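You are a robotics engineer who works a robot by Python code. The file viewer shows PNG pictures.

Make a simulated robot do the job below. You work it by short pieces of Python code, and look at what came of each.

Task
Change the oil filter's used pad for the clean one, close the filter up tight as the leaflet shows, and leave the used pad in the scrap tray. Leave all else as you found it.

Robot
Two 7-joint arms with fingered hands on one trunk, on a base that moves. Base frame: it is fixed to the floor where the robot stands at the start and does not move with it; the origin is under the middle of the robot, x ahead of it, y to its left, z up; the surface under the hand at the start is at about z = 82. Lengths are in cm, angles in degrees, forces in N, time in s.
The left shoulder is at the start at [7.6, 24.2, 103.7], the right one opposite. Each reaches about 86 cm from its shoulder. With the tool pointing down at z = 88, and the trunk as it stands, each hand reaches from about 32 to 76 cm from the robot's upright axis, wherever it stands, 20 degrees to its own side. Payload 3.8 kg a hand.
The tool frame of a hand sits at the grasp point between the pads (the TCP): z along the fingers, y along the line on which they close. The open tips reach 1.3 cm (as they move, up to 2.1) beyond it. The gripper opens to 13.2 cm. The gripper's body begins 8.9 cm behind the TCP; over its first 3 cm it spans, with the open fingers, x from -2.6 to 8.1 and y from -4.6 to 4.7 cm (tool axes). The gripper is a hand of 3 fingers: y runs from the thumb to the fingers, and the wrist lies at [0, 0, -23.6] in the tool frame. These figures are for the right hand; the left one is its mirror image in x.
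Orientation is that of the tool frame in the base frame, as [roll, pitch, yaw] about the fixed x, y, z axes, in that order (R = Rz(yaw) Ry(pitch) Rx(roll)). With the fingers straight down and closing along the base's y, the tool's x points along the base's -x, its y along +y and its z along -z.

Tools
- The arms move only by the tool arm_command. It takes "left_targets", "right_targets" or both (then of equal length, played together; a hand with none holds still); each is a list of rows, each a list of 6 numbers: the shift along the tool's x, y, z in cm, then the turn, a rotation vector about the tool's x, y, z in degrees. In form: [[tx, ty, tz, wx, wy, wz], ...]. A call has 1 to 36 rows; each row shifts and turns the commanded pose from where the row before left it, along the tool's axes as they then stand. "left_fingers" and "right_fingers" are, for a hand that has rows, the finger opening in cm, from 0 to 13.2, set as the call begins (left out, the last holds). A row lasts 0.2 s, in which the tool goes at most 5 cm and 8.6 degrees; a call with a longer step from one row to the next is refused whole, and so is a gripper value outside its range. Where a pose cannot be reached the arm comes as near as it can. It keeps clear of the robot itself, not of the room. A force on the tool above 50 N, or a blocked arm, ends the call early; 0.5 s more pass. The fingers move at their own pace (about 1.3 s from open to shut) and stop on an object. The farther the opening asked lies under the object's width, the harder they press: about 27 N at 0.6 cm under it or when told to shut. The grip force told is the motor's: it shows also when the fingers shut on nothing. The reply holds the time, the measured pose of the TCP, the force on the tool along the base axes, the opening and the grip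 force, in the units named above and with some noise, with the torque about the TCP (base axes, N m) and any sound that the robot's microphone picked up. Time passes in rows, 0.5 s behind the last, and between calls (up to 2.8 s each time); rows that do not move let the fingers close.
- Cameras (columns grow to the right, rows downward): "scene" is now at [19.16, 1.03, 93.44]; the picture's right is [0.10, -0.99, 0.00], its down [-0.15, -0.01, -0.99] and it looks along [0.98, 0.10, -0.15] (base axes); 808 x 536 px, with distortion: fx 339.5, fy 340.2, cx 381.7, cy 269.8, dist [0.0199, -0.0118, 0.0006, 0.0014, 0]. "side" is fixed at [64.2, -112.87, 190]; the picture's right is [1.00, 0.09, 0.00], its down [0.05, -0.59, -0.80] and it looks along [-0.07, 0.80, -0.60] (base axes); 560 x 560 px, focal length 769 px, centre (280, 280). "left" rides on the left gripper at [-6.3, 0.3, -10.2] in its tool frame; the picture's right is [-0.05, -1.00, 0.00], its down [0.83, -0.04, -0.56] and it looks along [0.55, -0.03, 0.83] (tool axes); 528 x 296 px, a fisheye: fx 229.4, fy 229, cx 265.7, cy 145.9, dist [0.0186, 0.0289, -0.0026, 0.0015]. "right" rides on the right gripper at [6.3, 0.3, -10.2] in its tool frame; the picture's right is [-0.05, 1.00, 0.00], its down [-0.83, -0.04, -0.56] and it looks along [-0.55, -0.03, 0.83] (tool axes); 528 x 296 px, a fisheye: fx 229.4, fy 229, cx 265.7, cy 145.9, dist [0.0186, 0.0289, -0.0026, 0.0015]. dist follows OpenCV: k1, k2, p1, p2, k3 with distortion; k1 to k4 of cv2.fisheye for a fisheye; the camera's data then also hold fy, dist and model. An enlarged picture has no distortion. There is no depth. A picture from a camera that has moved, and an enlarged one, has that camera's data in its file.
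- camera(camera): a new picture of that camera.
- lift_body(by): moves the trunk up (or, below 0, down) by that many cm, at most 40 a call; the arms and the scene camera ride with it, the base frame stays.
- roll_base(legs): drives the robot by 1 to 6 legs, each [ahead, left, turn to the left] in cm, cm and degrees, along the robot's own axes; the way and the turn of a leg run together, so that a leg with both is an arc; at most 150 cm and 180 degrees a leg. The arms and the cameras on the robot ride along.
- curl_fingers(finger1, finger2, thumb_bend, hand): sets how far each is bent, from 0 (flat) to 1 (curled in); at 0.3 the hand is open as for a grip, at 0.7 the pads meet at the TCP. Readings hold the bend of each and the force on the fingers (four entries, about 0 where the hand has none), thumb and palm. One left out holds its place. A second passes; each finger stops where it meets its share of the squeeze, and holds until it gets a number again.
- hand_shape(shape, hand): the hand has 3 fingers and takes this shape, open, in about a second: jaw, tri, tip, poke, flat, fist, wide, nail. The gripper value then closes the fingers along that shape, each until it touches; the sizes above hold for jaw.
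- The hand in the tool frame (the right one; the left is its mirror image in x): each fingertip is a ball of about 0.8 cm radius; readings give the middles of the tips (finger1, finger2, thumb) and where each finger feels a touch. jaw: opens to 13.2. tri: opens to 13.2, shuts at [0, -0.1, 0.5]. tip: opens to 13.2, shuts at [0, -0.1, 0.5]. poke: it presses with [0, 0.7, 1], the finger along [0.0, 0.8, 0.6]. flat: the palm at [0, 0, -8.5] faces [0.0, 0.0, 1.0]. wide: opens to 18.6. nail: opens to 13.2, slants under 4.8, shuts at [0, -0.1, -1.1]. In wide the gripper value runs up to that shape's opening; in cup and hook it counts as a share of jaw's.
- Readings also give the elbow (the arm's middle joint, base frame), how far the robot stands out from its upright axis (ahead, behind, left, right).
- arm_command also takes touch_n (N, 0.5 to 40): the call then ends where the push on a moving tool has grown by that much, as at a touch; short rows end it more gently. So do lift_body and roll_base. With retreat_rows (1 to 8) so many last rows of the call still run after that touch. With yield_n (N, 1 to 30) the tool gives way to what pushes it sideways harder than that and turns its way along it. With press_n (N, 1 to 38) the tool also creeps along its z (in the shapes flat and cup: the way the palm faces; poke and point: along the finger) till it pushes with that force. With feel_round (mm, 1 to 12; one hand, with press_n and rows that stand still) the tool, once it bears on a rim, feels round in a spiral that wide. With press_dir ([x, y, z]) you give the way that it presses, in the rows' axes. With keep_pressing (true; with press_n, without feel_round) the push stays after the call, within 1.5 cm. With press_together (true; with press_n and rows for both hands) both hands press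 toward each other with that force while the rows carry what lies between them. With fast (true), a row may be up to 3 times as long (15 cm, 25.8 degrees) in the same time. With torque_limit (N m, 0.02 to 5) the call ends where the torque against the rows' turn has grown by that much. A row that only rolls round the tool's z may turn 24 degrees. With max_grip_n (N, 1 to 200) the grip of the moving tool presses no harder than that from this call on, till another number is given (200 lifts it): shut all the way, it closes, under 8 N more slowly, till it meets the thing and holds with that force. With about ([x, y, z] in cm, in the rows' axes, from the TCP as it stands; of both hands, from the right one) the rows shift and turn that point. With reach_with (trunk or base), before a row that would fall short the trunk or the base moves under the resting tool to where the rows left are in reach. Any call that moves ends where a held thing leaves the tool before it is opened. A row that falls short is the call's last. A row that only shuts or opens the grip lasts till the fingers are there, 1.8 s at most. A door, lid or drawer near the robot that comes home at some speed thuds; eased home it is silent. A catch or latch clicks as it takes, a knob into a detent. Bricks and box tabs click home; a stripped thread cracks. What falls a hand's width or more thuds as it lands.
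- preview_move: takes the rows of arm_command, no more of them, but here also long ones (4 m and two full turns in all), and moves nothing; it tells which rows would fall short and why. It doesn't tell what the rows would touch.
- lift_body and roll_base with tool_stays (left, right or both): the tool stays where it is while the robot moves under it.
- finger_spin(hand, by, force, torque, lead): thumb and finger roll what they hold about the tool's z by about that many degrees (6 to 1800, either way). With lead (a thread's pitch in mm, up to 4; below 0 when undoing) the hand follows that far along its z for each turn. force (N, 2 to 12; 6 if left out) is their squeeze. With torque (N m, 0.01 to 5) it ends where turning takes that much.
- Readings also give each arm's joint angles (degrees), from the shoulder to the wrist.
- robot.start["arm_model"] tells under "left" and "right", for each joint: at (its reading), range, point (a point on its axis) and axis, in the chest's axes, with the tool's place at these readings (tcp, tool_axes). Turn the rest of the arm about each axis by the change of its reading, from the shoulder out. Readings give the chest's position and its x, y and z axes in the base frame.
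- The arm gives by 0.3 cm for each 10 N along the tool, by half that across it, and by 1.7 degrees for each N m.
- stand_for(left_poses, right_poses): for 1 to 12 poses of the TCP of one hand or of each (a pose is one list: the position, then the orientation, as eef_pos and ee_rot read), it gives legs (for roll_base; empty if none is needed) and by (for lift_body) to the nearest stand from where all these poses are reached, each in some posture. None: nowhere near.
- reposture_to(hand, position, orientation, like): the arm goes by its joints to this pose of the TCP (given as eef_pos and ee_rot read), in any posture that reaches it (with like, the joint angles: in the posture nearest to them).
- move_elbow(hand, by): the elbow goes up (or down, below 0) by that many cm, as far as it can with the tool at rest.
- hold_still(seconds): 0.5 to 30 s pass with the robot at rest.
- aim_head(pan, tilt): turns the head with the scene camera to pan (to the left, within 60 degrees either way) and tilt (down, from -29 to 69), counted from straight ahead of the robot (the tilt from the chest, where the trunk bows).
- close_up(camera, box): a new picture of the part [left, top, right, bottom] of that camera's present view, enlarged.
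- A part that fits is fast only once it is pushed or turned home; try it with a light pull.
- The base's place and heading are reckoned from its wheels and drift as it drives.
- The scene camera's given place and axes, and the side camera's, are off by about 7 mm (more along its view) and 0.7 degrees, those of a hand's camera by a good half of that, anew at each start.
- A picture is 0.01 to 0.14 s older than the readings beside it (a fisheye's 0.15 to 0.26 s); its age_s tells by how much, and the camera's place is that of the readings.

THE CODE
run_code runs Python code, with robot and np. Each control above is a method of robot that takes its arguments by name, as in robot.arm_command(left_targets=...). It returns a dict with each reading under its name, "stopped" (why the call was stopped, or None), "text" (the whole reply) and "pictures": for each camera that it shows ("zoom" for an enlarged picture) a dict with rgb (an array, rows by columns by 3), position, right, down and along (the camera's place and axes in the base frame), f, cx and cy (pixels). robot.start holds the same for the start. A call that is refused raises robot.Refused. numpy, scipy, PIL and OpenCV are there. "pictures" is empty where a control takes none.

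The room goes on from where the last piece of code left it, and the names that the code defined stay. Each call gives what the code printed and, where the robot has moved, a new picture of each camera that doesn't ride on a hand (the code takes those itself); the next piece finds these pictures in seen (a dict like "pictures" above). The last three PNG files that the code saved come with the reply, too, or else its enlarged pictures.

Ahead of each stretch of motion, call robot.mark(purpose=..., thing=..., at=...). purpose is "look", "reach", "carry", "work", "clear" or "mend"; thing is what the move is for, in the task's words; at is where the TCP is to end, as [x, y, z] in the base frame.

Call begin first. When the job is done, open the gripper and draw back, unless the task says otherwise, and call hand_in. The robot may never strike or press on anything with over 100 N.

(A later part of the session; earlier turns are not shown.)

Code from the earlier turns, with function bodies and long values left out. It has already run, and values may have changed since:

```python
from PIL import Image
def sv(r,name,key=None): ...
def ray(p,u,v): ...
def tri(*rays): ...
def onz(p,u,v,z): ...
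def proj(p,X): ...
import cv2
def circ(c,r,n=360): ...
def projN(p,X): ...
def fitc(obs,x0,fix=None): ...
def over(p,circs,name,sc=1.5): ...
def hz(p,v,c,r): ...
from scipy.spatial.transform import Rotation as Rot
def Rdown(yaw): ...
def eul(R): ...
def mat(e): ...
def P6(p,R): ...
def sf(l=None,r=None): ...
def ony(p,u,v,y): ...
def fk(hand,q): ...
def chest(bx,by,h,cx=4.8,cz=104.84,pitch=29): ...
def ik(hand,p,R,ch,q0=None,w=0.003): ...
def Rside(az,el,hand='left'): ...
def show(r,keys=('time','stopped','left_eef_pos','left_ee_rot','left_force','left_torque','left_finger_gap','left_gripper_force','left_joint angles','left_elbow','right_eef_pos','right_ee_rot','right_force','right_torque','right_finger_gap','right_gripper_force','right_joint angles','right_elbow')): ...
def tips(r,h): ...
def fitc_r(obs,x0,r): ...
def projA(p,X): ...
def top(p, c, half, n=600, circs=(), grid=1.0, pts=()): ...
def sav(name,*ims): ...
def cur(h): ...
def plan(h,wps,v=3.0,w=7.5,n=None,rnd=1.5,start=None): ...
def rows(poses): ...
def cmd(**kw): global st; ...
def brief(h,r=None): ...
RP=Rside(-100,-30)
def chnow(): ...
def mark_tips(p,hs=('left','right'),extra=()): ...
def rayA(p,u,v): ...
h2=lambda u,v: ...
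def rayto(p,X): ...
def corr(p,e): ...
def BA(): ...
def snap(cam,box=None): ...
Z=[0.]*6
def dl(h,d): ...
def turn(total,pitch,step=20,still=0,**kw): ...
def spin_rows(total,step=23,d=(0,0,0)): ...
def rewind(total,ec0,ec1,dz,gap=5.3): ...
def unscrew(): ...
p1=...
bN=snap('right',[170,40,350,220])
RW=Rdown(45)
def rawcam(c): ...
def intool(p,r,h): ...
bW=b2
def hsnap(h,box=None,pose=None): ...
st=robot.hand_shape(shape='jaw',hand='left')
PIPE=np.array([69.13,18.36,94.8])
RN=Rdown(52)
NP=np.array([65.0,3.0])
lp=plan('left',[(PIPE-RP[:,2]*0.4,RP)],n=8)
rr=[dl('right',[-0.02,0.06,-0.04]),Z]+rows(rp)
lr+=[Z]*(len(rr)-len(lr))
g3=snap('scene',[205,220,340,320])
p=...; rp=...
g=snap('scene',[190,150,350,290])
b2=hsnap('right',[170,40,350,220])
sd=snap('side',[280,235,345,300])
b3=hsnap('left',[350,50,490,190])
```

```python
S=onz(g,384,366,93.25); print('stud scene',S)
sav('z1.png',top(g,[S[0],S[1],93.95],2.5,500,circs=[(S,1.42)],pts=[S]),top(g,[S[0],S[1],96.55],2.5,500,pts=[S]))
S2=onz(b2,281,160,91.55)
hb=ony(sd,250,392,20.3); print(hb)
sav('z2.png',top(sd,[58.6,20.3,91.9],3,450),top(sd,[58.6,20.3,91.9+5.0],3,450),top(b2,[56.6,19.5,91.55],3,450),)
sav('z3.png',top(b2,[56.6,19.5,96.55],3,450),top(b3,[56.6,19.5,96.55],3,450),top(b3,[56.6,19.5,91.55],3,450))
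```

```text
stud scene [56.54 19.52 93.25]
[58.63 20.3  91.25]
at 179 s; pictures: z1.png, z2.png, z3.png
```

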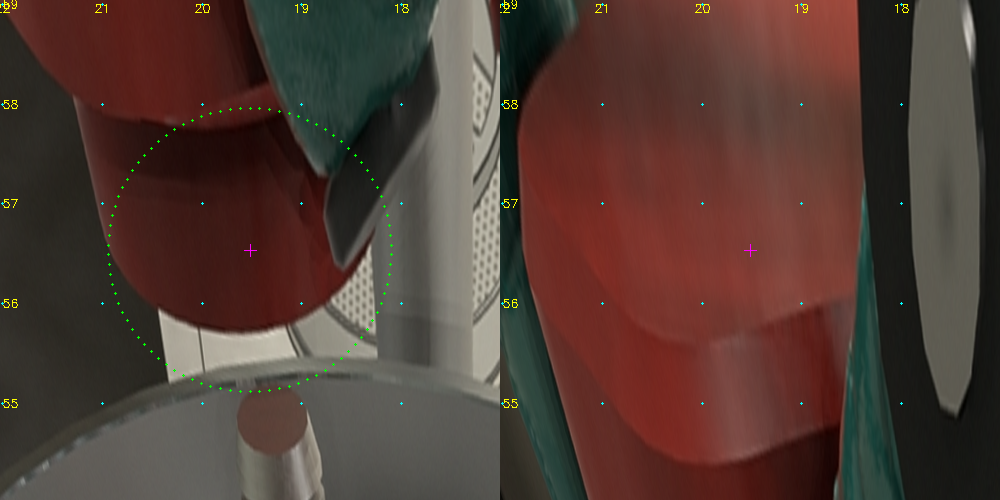

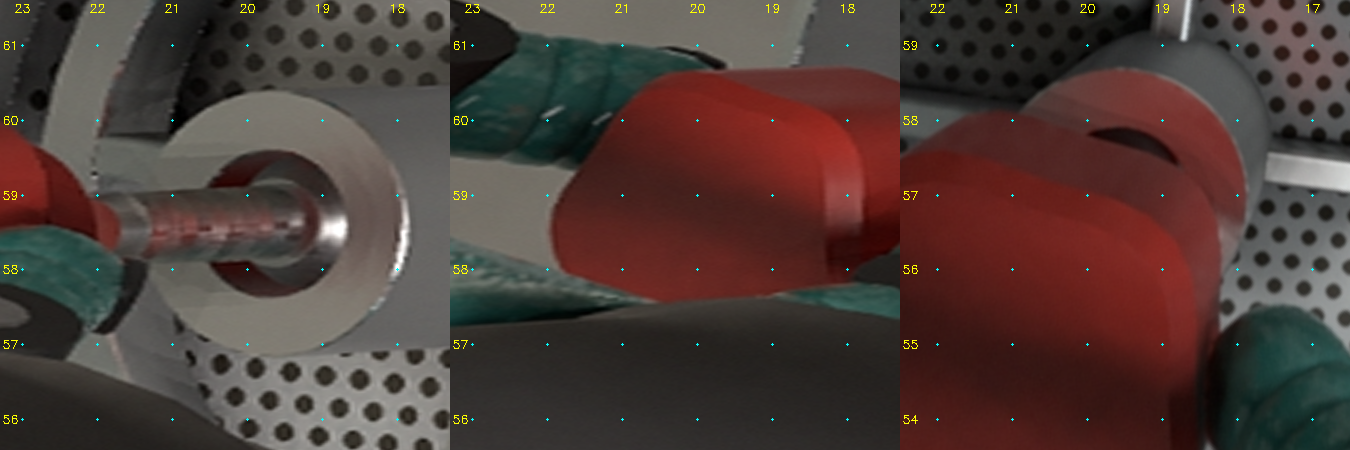

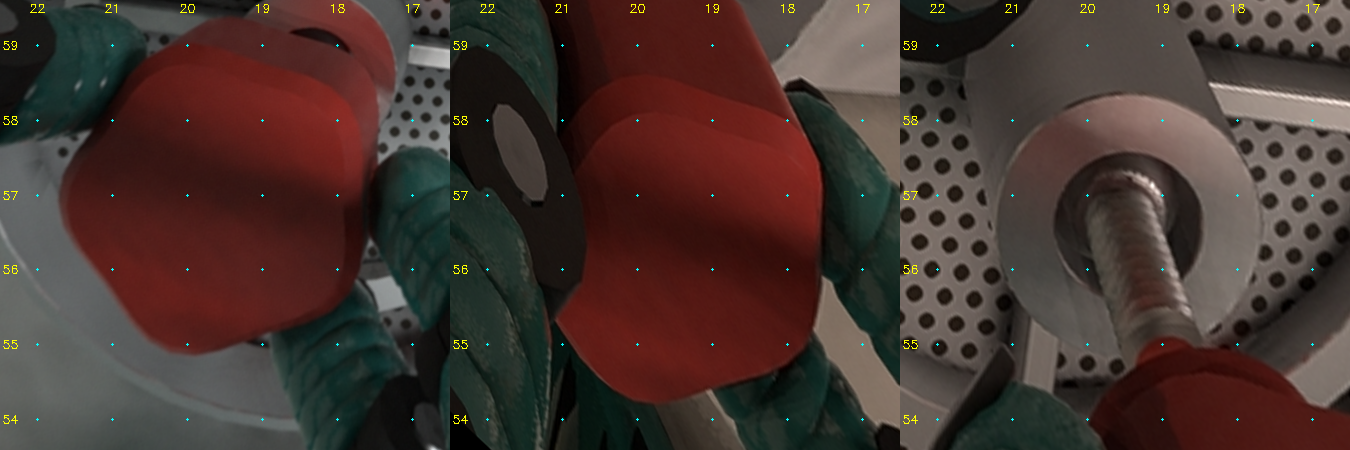

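```python
cmd(right_targets=[dl('right',[0.0,-0.08,-0.25])]+[[0,0,0.2,0,0,0]]*9,touch_n=3); brief('right'); brief('left')
g=snap('scene',[190,170,340,290]); sav('z1.png',p1['rgb'],g['rgb']); b2=hsnap('right',[170,40,350,220]); sd=snap('side',[280,235,345,300]); sav('z2.png',b2['rgb'],sd['rgb'][:528])
```

```text
right t 181.6 stop stopped in row 10 (right hand): the force on the tool changed by as much as was asked; the commanded pose now lies on the row's line, as far along as the tool got p [56.67, 19.6, 94.19] rot [179.8, -0.1, -35.1] F [1.0, 1.0, -1.4] T [0.01, -0.02, 0.0] gap 3.54 grip 10.4 
    q [108.6, 25.7, -69.8, 105.4, 92.7, -93.7, -146.9] elbow [52.78, -9.96, 115.8] tips [[1.21, 2.48, 0.51], [-1.22, 2.57, 0.41], [0.05, -2.55, 0.37]] ff [4.7, 4.0, 0.0, 0.0, 9.1, 0.0]
left t 181.6 stop stopped in row 10 (right hand): the force on the tool changed by as much as was asked; the commanded pose now lies on the row's line, as far along as the tool got p [69.05, 18.67, 94.96] rot [-179.6, 59.9, 80.3] F [-1.7, 1.3, 0.0] T [0.11, 0.03, 0.02] gap 1.32 grip 21.1 
    q [61.4, 72.2, -44.3, 109.2, -54.9, 46.5, -146.2] elbow [56.6, 64.12, 107.4] tips [[-1.16, 1.46, 0.45], [1.13, 1.32, 0.4], [-0.05, -1.4, 0.43]] ff [11.5, 7.6, 0.0, 0.0, 18.7, 0.0]
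at 182 s; pictures: scene, side, z1.png, z2.png
```

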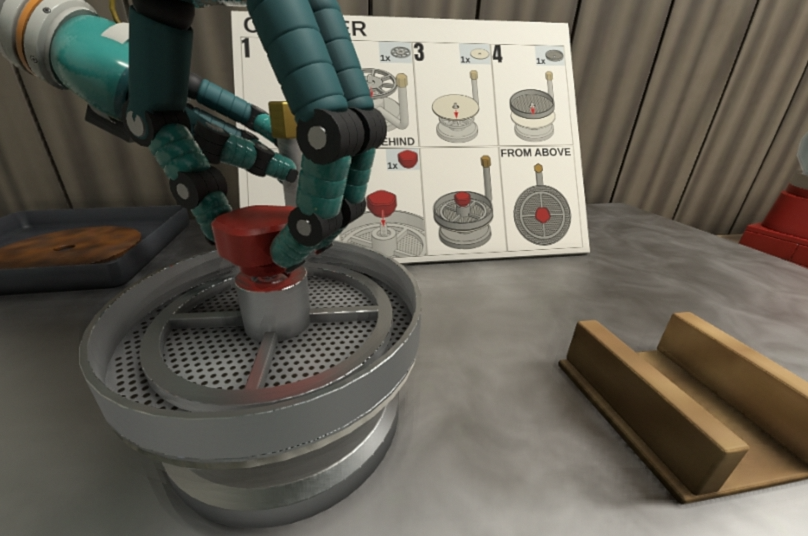

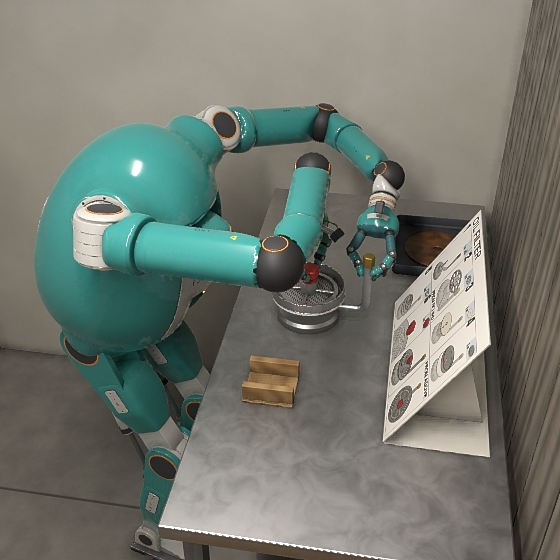

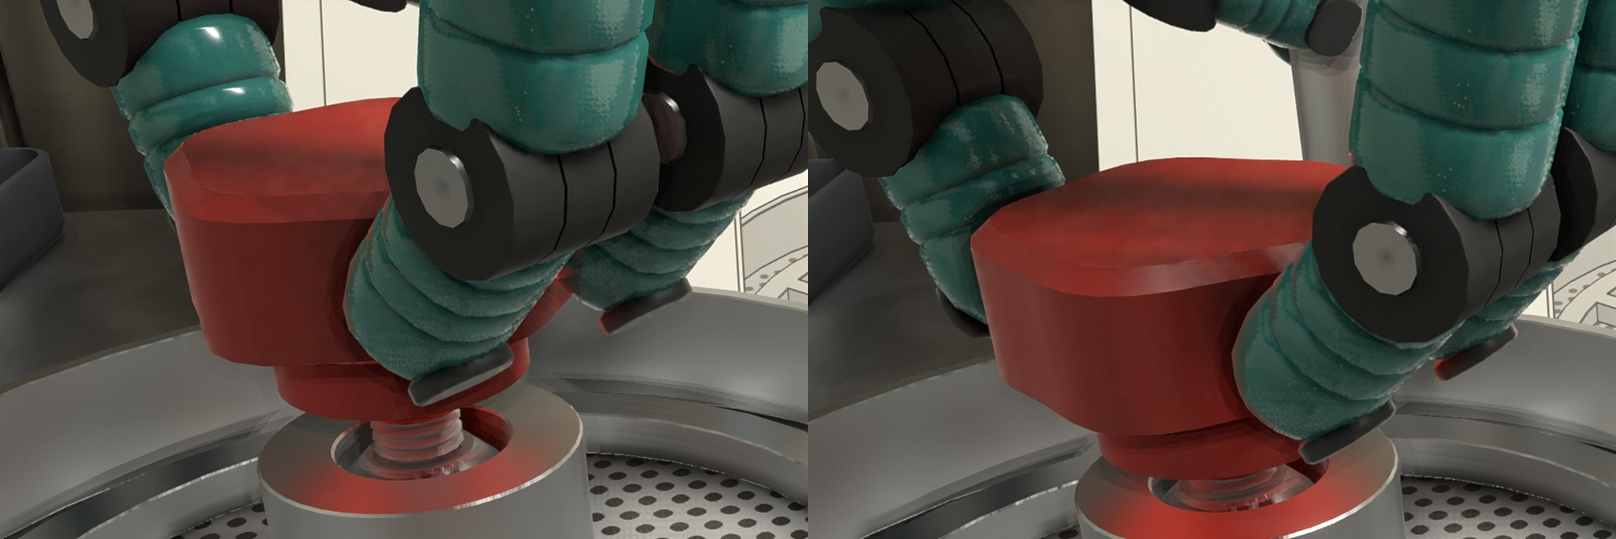

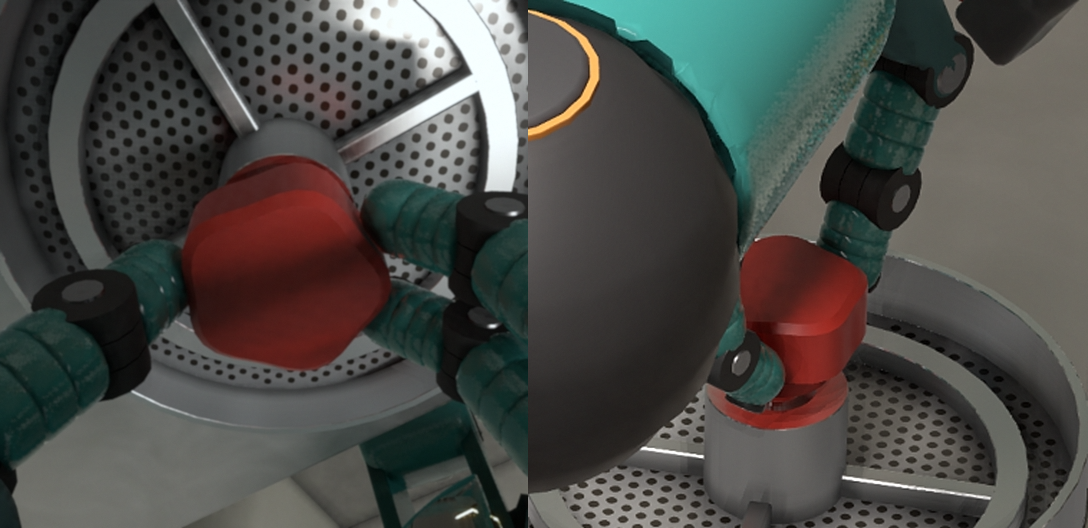

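```python
robot.mark(purpose='work',thing="oil filter's red nut: screw it on tight",at=[56.67,19.55,93.7])
EC=0.03
cmd(right_targets=[[0,0,0.12,0,0,0]]+spin_rows(288,step=22,d=(0,0,0.1))+[Z,Z],about=[EC,0.04,0],torque_limit=0.3); brief('right'); print(st.get('right_mean force'),st.get('left_mean force'))
g1=snap('scene',[190,170,340,290]); sav('z1.png',g['rgb'],g1['rgb']); sav('z2.png',hsnap('right',[170,40,350,220])['rgb'])
```

```text
right t 185.3 stop None p [56.51, 19.6, 93.97] rot [-179.7, 0.1, 36.7] F [-2.4, 1.6, 0.2] T [0.04, 0.0, 0.05] gap 3.57 grip 9.9 
    q [114.0, 27.9, -75.7, 106.0, 96.8, -87.0, 140.8] elbow [52.75, -10.08, 118.98] tips [[1.21, 2.48, 0.51], [-1.22, 2.57, 0.41], [0.05, -2.55, 0.37]] ff [4.6, 3.7, 0.0, 0.0, 10.5, 0.0]
[-2.04, 1.5, 0.23] [-0.56, 0.07, -0.03]
at 185 s; pictures: scene, side, z1.png, z2.png
```

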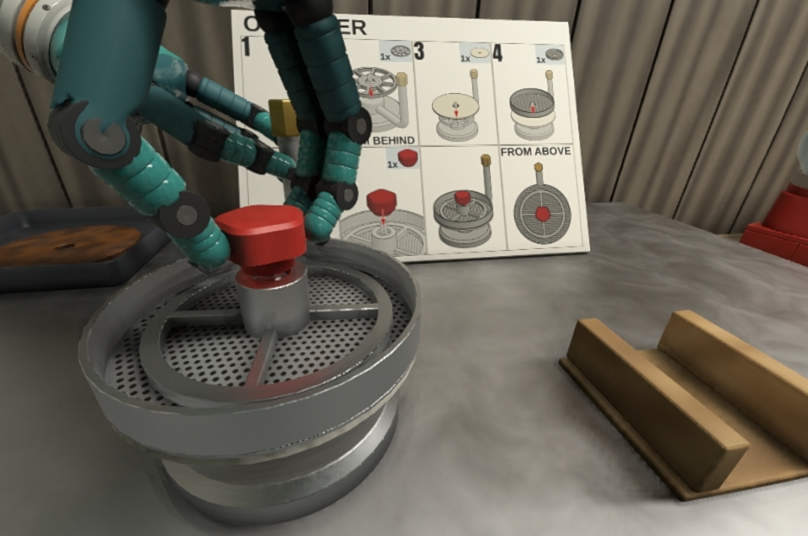

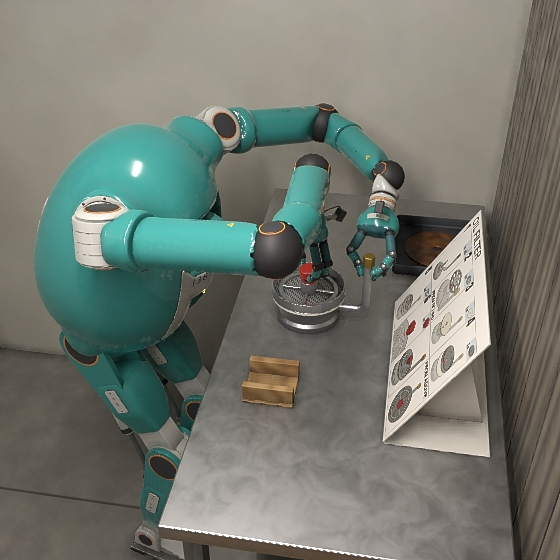

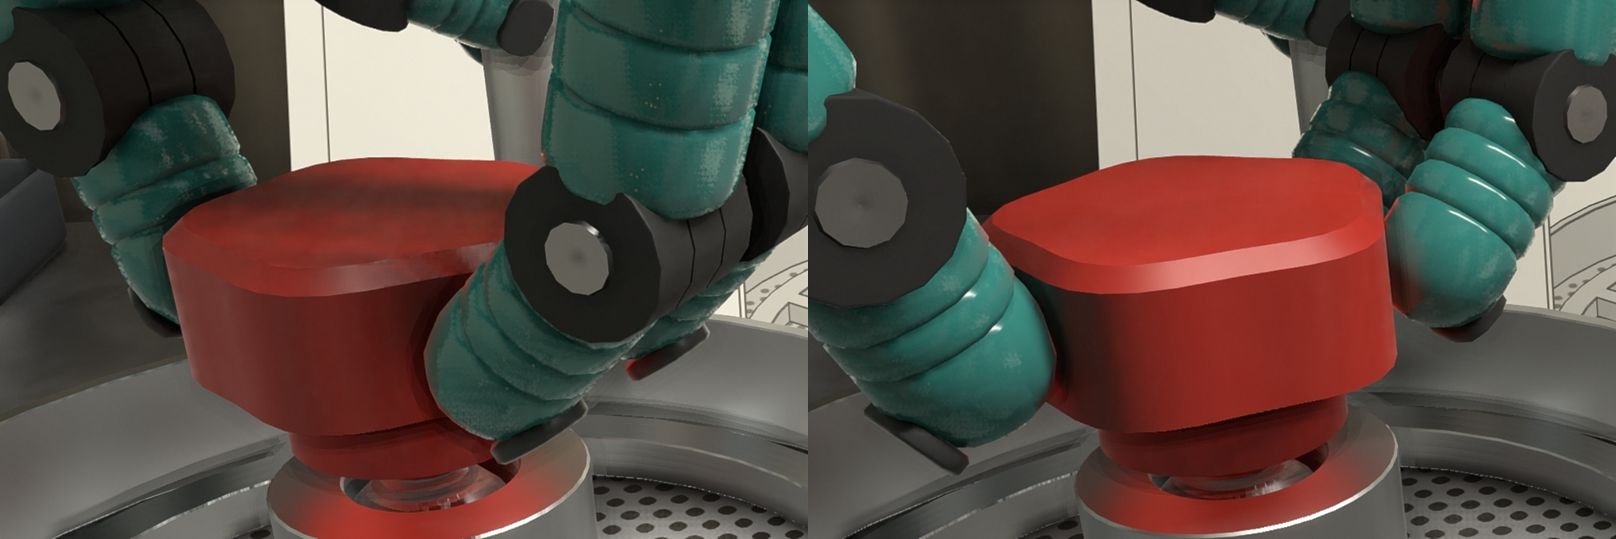

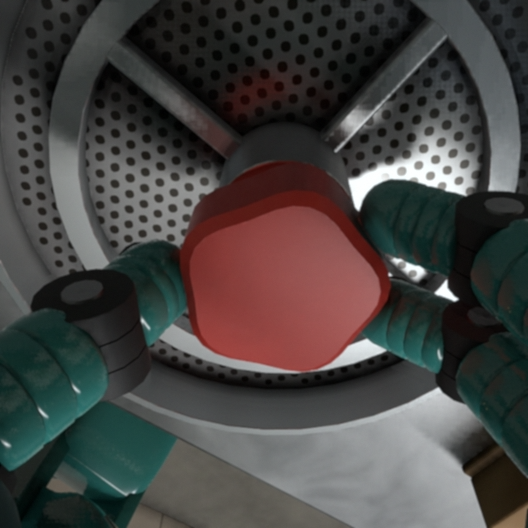

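```python
g2=snap('scene',[205,230,340,320]); sav('z1.png',g2['rgb']); print(st['text'])
sav('z2.png',cv2.resize(np.ascontiguousarray(g['rgb'][380:539,240:620]),None,fx=2,fy=2),cv2.resize(np.ascontiguousarray(g1['rgb'][380:539,240:620]),None,fx=2,fy=2))
```

```text
time: 185.3
left_eef_pos: [69.04, 18.67, 94.95]
left_ee_rot: [-179.7, 59.9, 80.2]
left_force: [-0.8, 0.1, -0.4]
left_mean force: [-0.56, 0.07, -0.03]
left_torque: [0.07, 0.01, 0.05]
left_finger_gap: 1.32
left_gripper_force: 24.4
left_shape: jaw
left_bend: [0.66, 0.67, 0.66]
left_finger forces: [13.8, 9.8, 0.0, 0.0, 21.9, 0.0]
left_fingertips: [[-1.16, 1.46, 0.45], [1.25, 1.3, 0.46], [0.0, -1.35, 0.27]]
left_touch: [[-1.13, 0.97, 0.39], [1.0, 0.87, 0.7], [-0.06, -0.8, 0.39]]
left_joint angles: [61.6, 72.4, -44.2, 109.4, -55.0, 46.4, -146.0]
left_elbow: [56.69, 64.25, 107.37]
right_eef_pos: [56.51, 19.6, 93.97]
right_ee_rot: [-179.7, 0.1, 36.7]
right_force: [-2.4, 1.6, 0.2]
right_mean force: [-2.04, 1.5, 0.23]
right_torque: [0.04, 0.0, 0.05]
right_finger_gap: 3.57
right_gripper_force: 9.9
right_shape: jaw
right_bend: [0.6, 0.6, 0.59]
right_finger forces: [4.6, 3.7, 0.0, 0.0, 10.5, 0.0]
right_fingertips: [[1.21, 2.48, 0.51], [-1.22, 2.57, 0.41], [0.05, -2.55, 0.37]]
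right_touch: [[0.98, 1.91, 0.51], [-0.76, 1.93, 0.52], [0.1, -2.02, 0.38]]
right_joint angles: [114.0, 27.9, -75.7, 106.0, 96.8, -87.0, 140.8]
right_elbow: [52.75, -10.08, 118.98]
right joints allow a turn about the tool's z of: [30.0, -310.0]
trunk travel left (down, up): [-43.3, 4.9]
robot x, y, heading: [20.74, 21.2, -15.0]
stands out: [52.7, 28.0, 57.6, 30.9]
chest position: [22.82, 21.04, 113.56]
chest axes: [[0.9148, -0.2429, -0.3228], [0.2566, 0.9665, -0.0001], [0.312, -0.0827, 0.9465]]
head pan, tilt: [1.9, 27.0]
at 185 s; pictures: z1.png, z2.png
```

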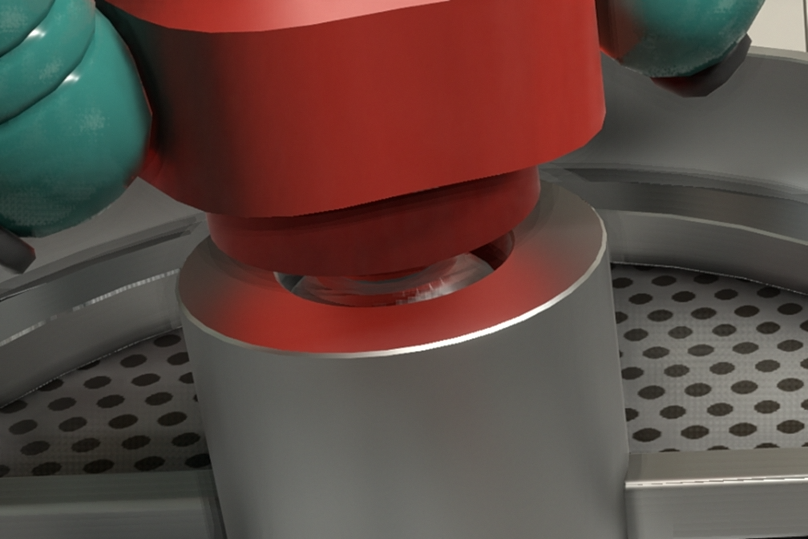

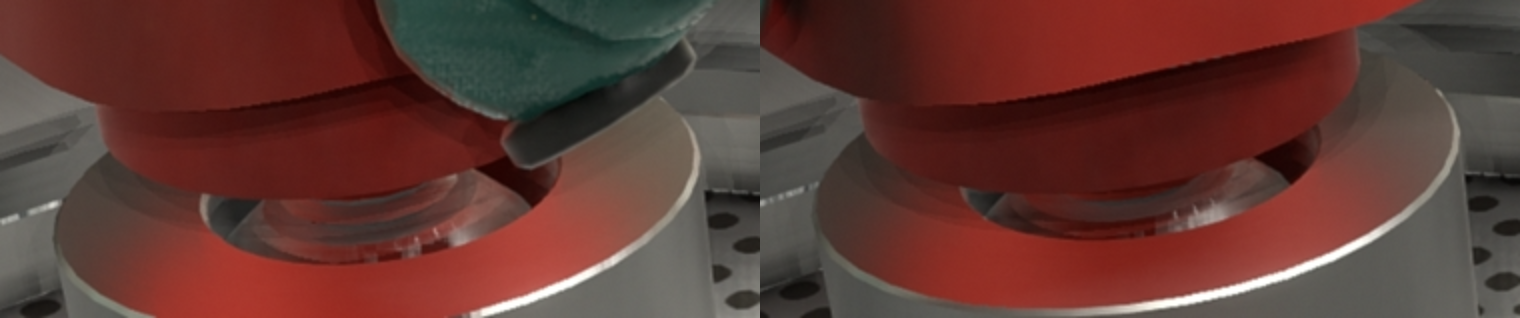

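```python
PV=np.array([0.03,0.06,0])
def rewind2(total,dz=0.0,gap=5.3):
    d=PV+np.array([0,0,dz])-Rot.from_euler('z',total,degrees=True).apply(PV)
    return cmd(right_targets=[Z]+spin_rows(total,d=d),right_fingers=gap)
def screw(total=288,step=22,lim=0.2,grip=10):
    cmd(right_targets=[Z]*2,right_fingers=0,max_grip_n=grip); g=st['right_finger_gap']; y0=st['right_joint angles'][6]
    cmd(right_targets=spin_rows(total,step=step,d=(0,0,0.15*total/360))+[Z,Z],about=[float(a) for a in PV],torque_limit=lim)
    print(st['time'],st['stopped'],st['right_eef_pos'],st['right_ee_rot'],'gap',g,st['right_finger_gap'],'F',st.get('right_mean force',st['right_force']),st.get('left_mean force',st['left_force']),'T',st['right_torque'],'j7',y0,st['right_joint angles'][6])
pics=[]
for i in range(2):
    rewind2(-288); screw(); pics.append(snap('scene',[205,215,340,305]))
    if st['stopped']: break
sav('z1.png',*[p['rgb'] for p in pics])
```

```text
194.7 None [56.65, 19.56, 93.69] [-180.0, 0.3, 36.6] gap 3.54 3.51 F [0.68, 3.0, -0.04] [-0.89, 0.46, 0.03] T [-0.01, -0.01, 0.02] j7 -147.1 140.9
204.0 None [56.62, 19.65, 93.76] [179.8, 0.0, 36.8] gap 3.5 3.31 F [1.17, 2.6, 0.78] [-0.42, 0.73, -0.32] T [-0.02, -0.05, 0.03] j7 -146.9 141.0
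at 204 s; pictures: scene, side, z1.png
```

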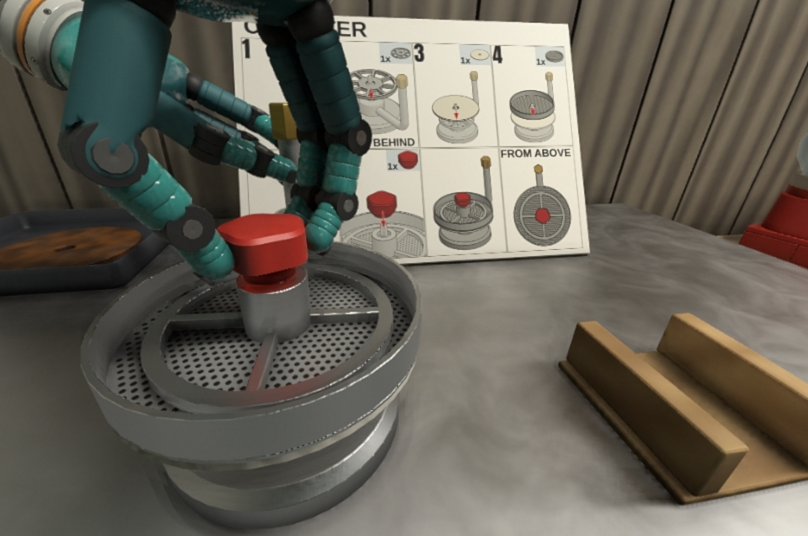

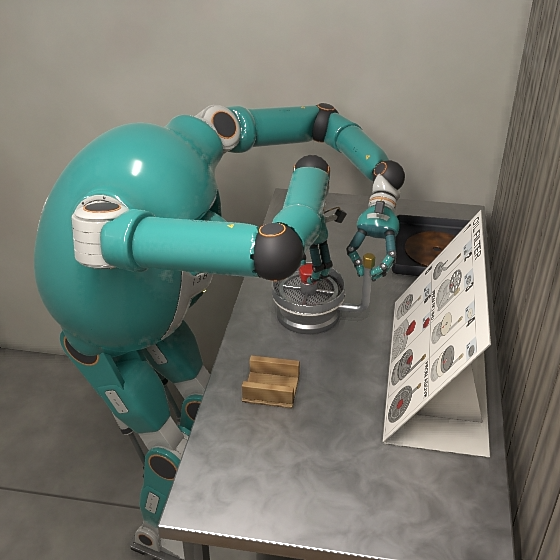

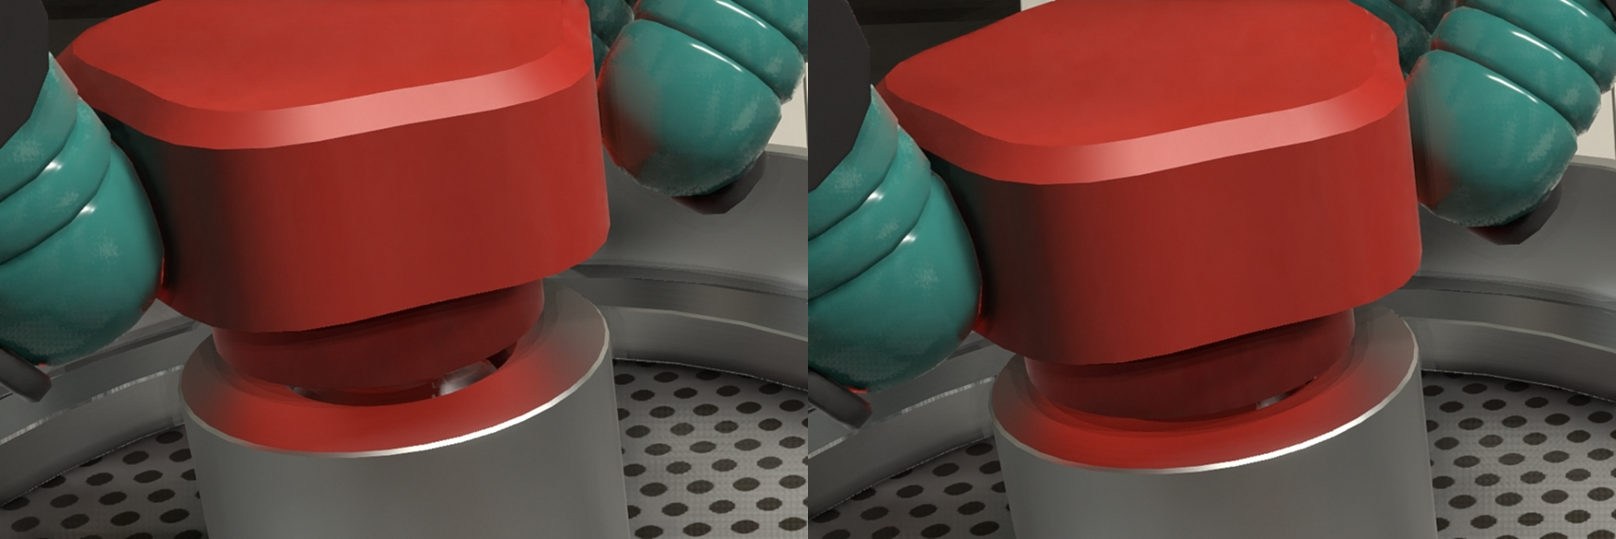

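```python
pics=[]
rewind2(-288); screw(); pics.append(snap('scene',[205,215,340,305]))
if not st['stopped']:
    rewind2(-288); screw(step=11); pics.append(snap('scene',[205,215,340,305]))
print(st['text'])
sav('z1.png',*[p['rgb'] for p in pics]); sav('z2.png',hsnap('right',[170,40,350,220])['rgb'])
```

```text
213.6 None [56.66, 19.47, 93.53] [-180.0, 0.1, 37.0] gap 3.55 3.46 F [-0.38, 0.31, -0.1] [-0.28, 0.92, 0.13] T [-0.02, 0.0, 0.03] j7 -147.1 140.9
226.1 None [56.69, 19.61, 93.71] [-179.9, -0.2, 36.4] gap 3.44 3.02 F [1.99, 4.76, 0.81] [-0.92, -0.15, -0.14] T [-0.03, 0.06, 0.0] j7 -147.1 141.3
time: 226.1
left_eef_pos: [69.06, 18.7, 94.96]
left_ee_rot: [-179.7, 60.0, 80.3]
left_force: [-0.4, -0.2, -0.5]
left_mean force: [-0.92, -0.15, -0.14]
left_torque: [0.15, 0.03, 0.01]
left_finger_gap: 1.23
left_gripper_force: 24.8
left_shape: jaw
left_bend: [0.66, 0.67, 0.67]
left_finger forces: [15.5, 8.9, 0.1, 0.0, 22.8, 0.0]
left_fingertips: [[-1.16, 1.46, 0.45], [1.25, 1.3, 0.46], [0.02, -1.31, 0.45]]
left_touch: [[-1.08, 0.99, 0.4], [1.04, 0.76, 0.86], [-0.12, -0.82, 0.56]]
left_joint angles: [61.5, 72.2, -44.3, 109.3, -54.9, 46.5, -146.1]
left_elbow: [56.65, 64.38, 107.58]
right_eef_pos: [56.69, 19.61, 93.71]
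right_ee_rot: [-179.9, -0.2, 36.4]
right_force: [2.0, 4.2, -0.7]
right_mean force: [1.99, 4.76, 0.81]
right_torque: [-0.03, 0.06, 0.0]
right_finger_gap: 3.02
right_gripper_force: 10.1
right_shape: jaw
right_bend: [0.63, 0.61, 0.61]
right_finger forces: [3.2, 2.7, 0.1, 0.0, 8.2, 0.0]
right_fingertips: [[1.21, 2.01, 0.33], [-1.21, 2.35, 0.52], [0.07, -2.15, 0.34]]
right_touch: [[0.81, 1.91, 0.91], [-1.13, 2.08, 0.49], [-0.01, -1.87, 0.43]]
right_joint angles: [112.8, 27.3, -75.2, 105.8, 95.4, -87.5, 141.3]
right_elbow: [52.26, -9.94, 118.18]
right joints allow a turn about the tool's z of: [30.0, -310.0]
trunk travel left (down, up): [-43.3, 4.9]
robot x, y, heading: [20.74, 21.2, -15.0]
stands out: [52.7, 28.0, 57.6, 30.8]
chest position: [22.67, 20.99, 113.65]
chest axes: [[0.9154, -0.2432, -0.3207], [0.2566, 0.9665, -0.0005], [0.3101, -0.0818, 0.9472]]
head pan, tilt: [1.9, 27.0]
at 226 s; pictures: scene, side, z1.png, z2.png
```

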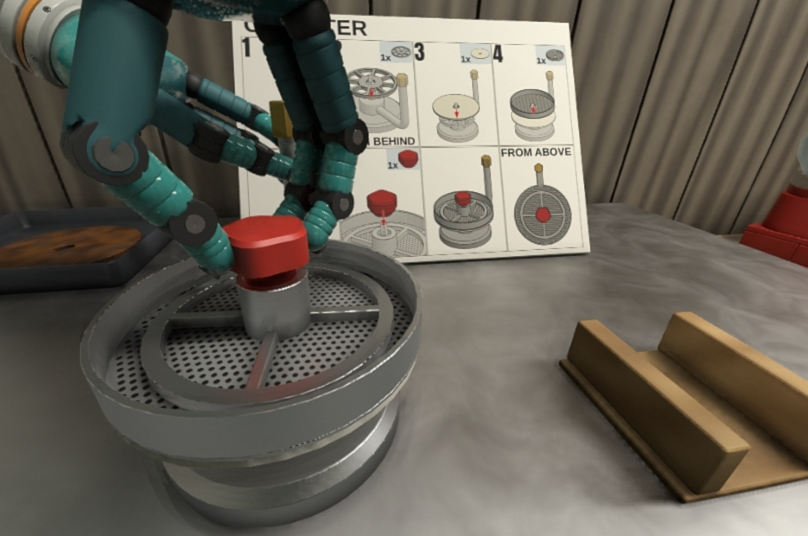

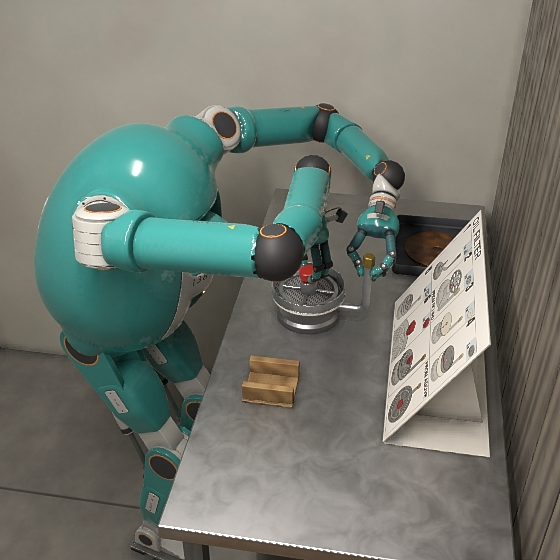

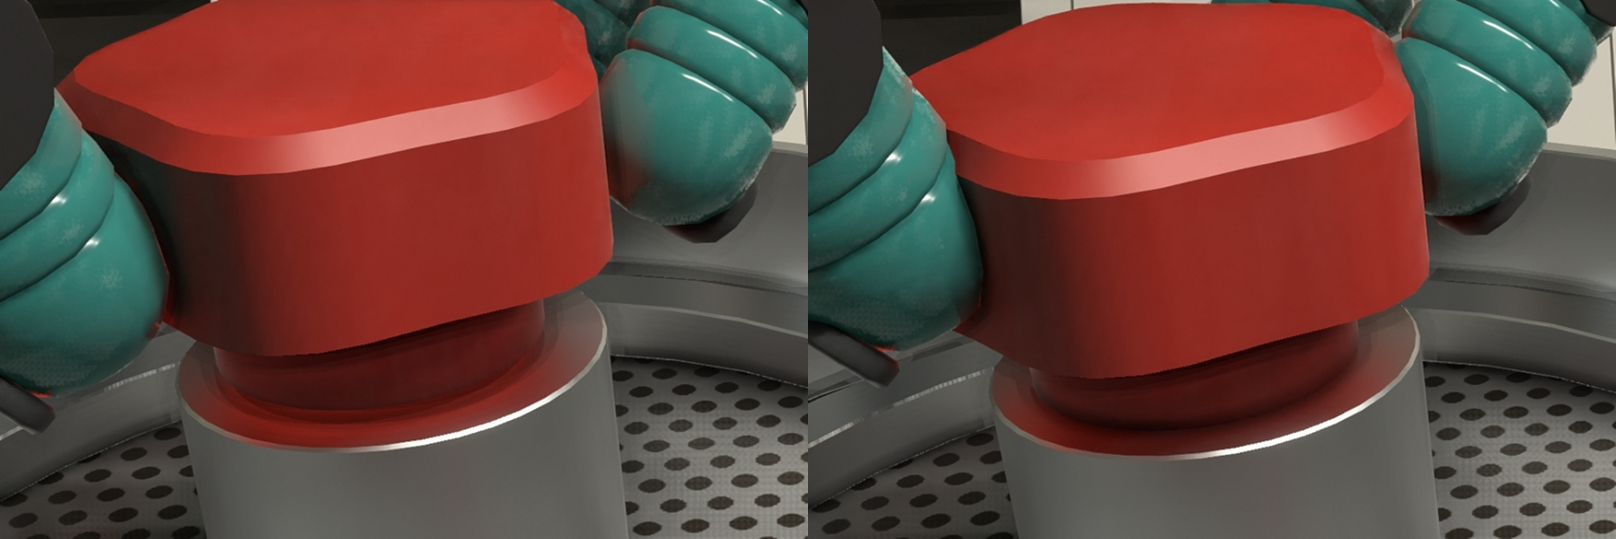

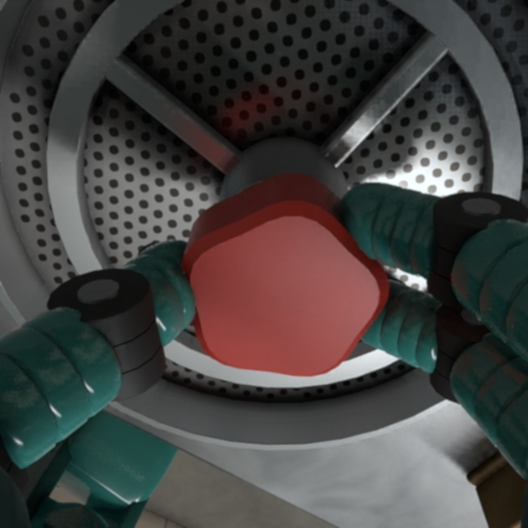

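```python
def nutfit(p,z,c=(56.65,19.55)):
    """middle and corner direction of the red top, from a rectified view"""
    im=top(p,[c[0],c[1],z],3.2,400,grid=100).astype(float); return im
b2=hsnap('right',[170,40,350,220]); a1=snap('scene',[190,170,340,290])
sav('z1.png',top(b2,[56.65,19.55,94.11],3,500,pts=[st['right_eef_pos']]),top(a1,[56.65,19.55,94.11],3,500,pts=[st['right_eef_pos']]))
```

```text
at 226 s; pictures: z1.png
```

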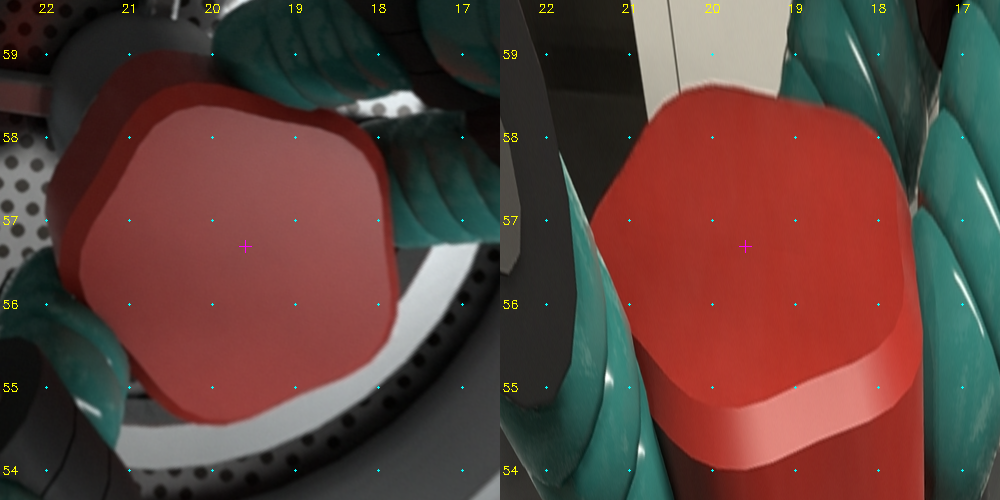

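```python
tot=-219
d=PV+np.array(dl('right',[-0.04,0.08,0.05])[:3])-Rot.from_euler('z',tot,degrees=True).apply(PV)
cmd(right_targets=[Z]+spin_rows(tot,d=d),right_fingers=5.3); brief('right')
b2a=hsnap('right',[170,40,350,220]); ga=snap('scene',[205,215,340,305])
cmd(right_targets=[Z]*3,right_fingers=0,max_grip_n=18); brief('right'); print(st.get('right_mean force'))
cmd(right_targets=spin_rows(108,step=7,d=(0,0,0.0)),about=[float(a) for a in PV],torque_limit=0.45); brief('right'); brief('left'); print([l for l in st['text'].split('\n') if not l.startswith(('left_','right_'))][:3])
b2=hsnap('right',[170,40,350,220]); gb=snap('scene',[205,215,340,305]); sav('z1.png',ga['rgb'],gb['rgb']); sav('z2.png',b2a['rgb'],b2['rgb'])
```

```text
right t 230.4 stop None p [56.7, 19.6, 93.58] rot [179.8, 0.1, -104.0] F [-0.1, -0.3, 0.3] T [0.0, -0.02, 0.02] gap 5.34 grip 0.0 
    q [108.4, 25.9, -70.4, 105.7, 92.2, -92.9, -78.1] elbow [52.67, -9.94, 115.44] tips [[1.28, 3.43, 0.49], [-1.24, 3.45, 0.52], [0.08, -3.57, 0.42]] ff [0.1, 0.1, 0.0, 0.0, 0.0, 0.0]
right t 232.1 stop None p [56.66, 19.43, 93.62] rot [-180.0, -0.1, -104.1] F [0.3, -0.2, 0.0] T [0.0, 0.01, 0.04] gap 3.06 grip 18.2 
    q [108.3, 26.0, -70.4, 105.8, 92.3, -92.9, -77.9] elbow [52.47, -10.02, 115.6] tips [[1.28, 2.06, 0.59], [-1.19, 2.24, 0.47], [0.0, -2.37, 0.36]] ff [7.3, 7.8, 0.1, 0.1, 15.4, 0.0]
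[-0.16, -0.51, 0.26]
right t 236.5 stop None p [56.54, 19.6, 93.44] rot [-180.0, -0.5, 149.1] F [-4.0, 3.6, 0.2] T [0.06, 0.03, 0.38] gap 2.81 grip 17.9 
    q [109.9, 26.5, -72.1, 106.1, 93.7, -90.9, 29.1] elbow [52.67, -9.79, 116.4] tips [[1.22, 1.83, 0.52], [-1.24, 2.41, 0.51], [0.0, -2.13, 0.33]] ff [11.9, 9.6, 0.0, 0.0, 14.6, 0.0]
left t 236.5 stop None p [69.23, 18.81, 95.15] rot [-179.8, 59.9, 80.2] F [4.0, -3.4, 0.4] T [0.12, 0.03, 0.01] gap 1.29 grip 25.2 
    q [61.8, 72.2, -44.3, 109.2, -55.1, 46.4, -145.9] elbow [56.72, 64.04, 107.33] tips [[-1.21, 1.56, 0.46], [1.25, 1.3, 0.46], [-0.01, -1.32, 0.3]] ff [16.9, 9.3, 0.0, 0.1, 19.4, 0.1]
['time: 236.5', "right joints allow a turn about the tool's z of: [140.0, -200.0]", 'trunk travel left (down, up): [-43.2, 4.9]']
at 237 s; pictures: scene, side, z1.png, z2.png
```

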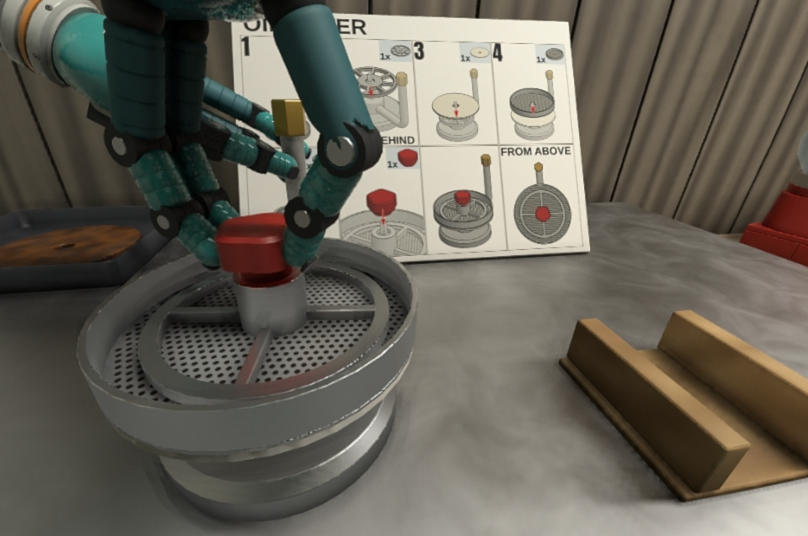

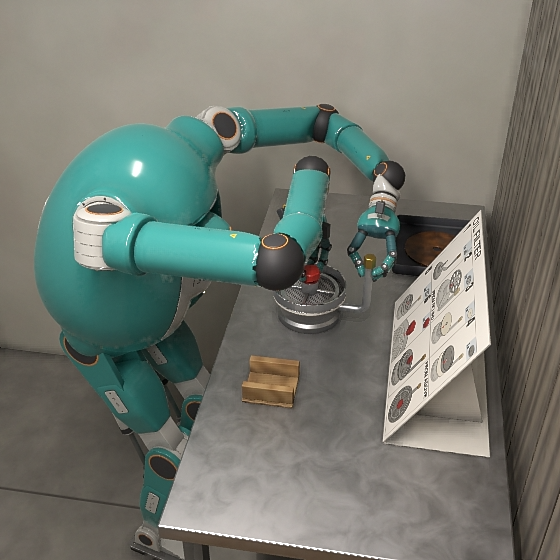

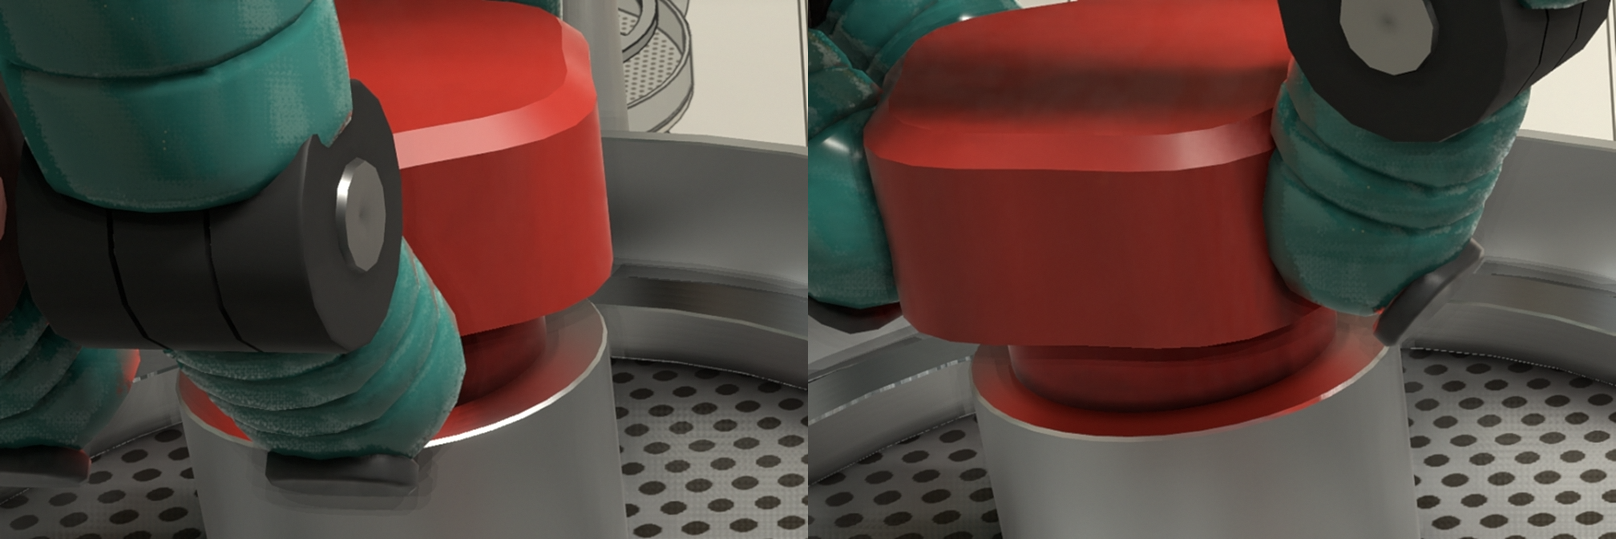

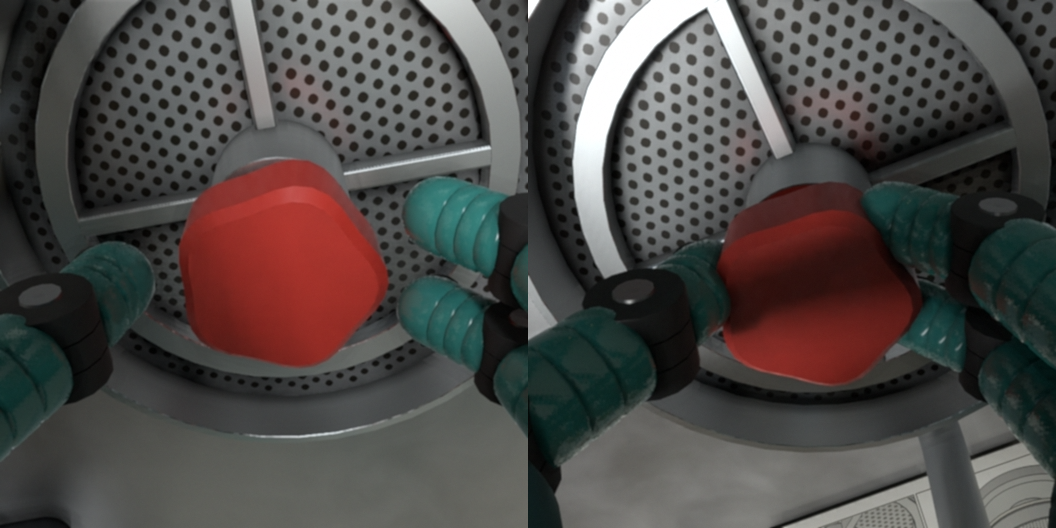

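```python
def views():
    b=hsnap('right',[150,10,370,230]); a=snap('scene',[130,170,400,420]); 
    return top(b,[56.6,19.6,94.05],3.2,400,grid=100),top(b,[56.6,19.6,89.25],7,400,grid=100),top(a,[56.6,19.6,94.05],3.2,400,grid=100)
v0=views()
cmd(right_targets=[[0,0,0,0,0,3.0]]*5,about=[-0.2,0.05,0],right_fingers=0,max_grip_n=24,torque_limit=0.25); brief('right'); brief('left'); print([l for l in st['text'].split('\n') if not l.startswith(('left_','right_'))][:3])
v1=views(); Image.fromarray(np.vstack([np.hstack(v0),np.hstack(v1)])).save('z1.png')
```

```text
right t 237.9 stop None p [56.53, 19.67, 93.49] rot [-179.9, 0.0, 133.9] F [-3.1, 6.6, 0.3] T [0.11, 0.01, 0.51] gap 2.73 grip 24.7 
    q [110.3, 26.4, -73.0, 106.1, 93.7, -90.2, 44.3] elbow [52.52, -9.98, 116.79] tips [[1.22, 1.83, 0.52], [-1.24, 2.41, 0.51], [0.0, -2.13, 0.33]] ff [15.9, 12.3, 0.0, 0.0, 19.4, 0.0]
left t 237.9 stop None p [69.23, 18.78, 95.15] rot [-179.8, 59.9, 80.2] F [2.5, -3.4, 0.0] T [0.15, 0.01, -0.01] gap 1.29 grip 25.3 
    q [61.6, 71.9, -44.5, 109.0, -55.1, 46.4, -146.1] elbow [56.51, 64.36, 107.37] tips [[-1.21, 1.56, 0.46], [1.25, 1.3, 0.46], [-0.01, -1.32, 0.3]] ff [16.6, 9.0, 0.0, 0.1, 19.6, 0.0]
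['time: 237.9', "right joints allow a turn about the tool's z of: [130.0, -210.0]", 'trunk travel left (down, up): [-43.2, 4.9]']
at 238 s; pictures: scene, side, z1.png
```

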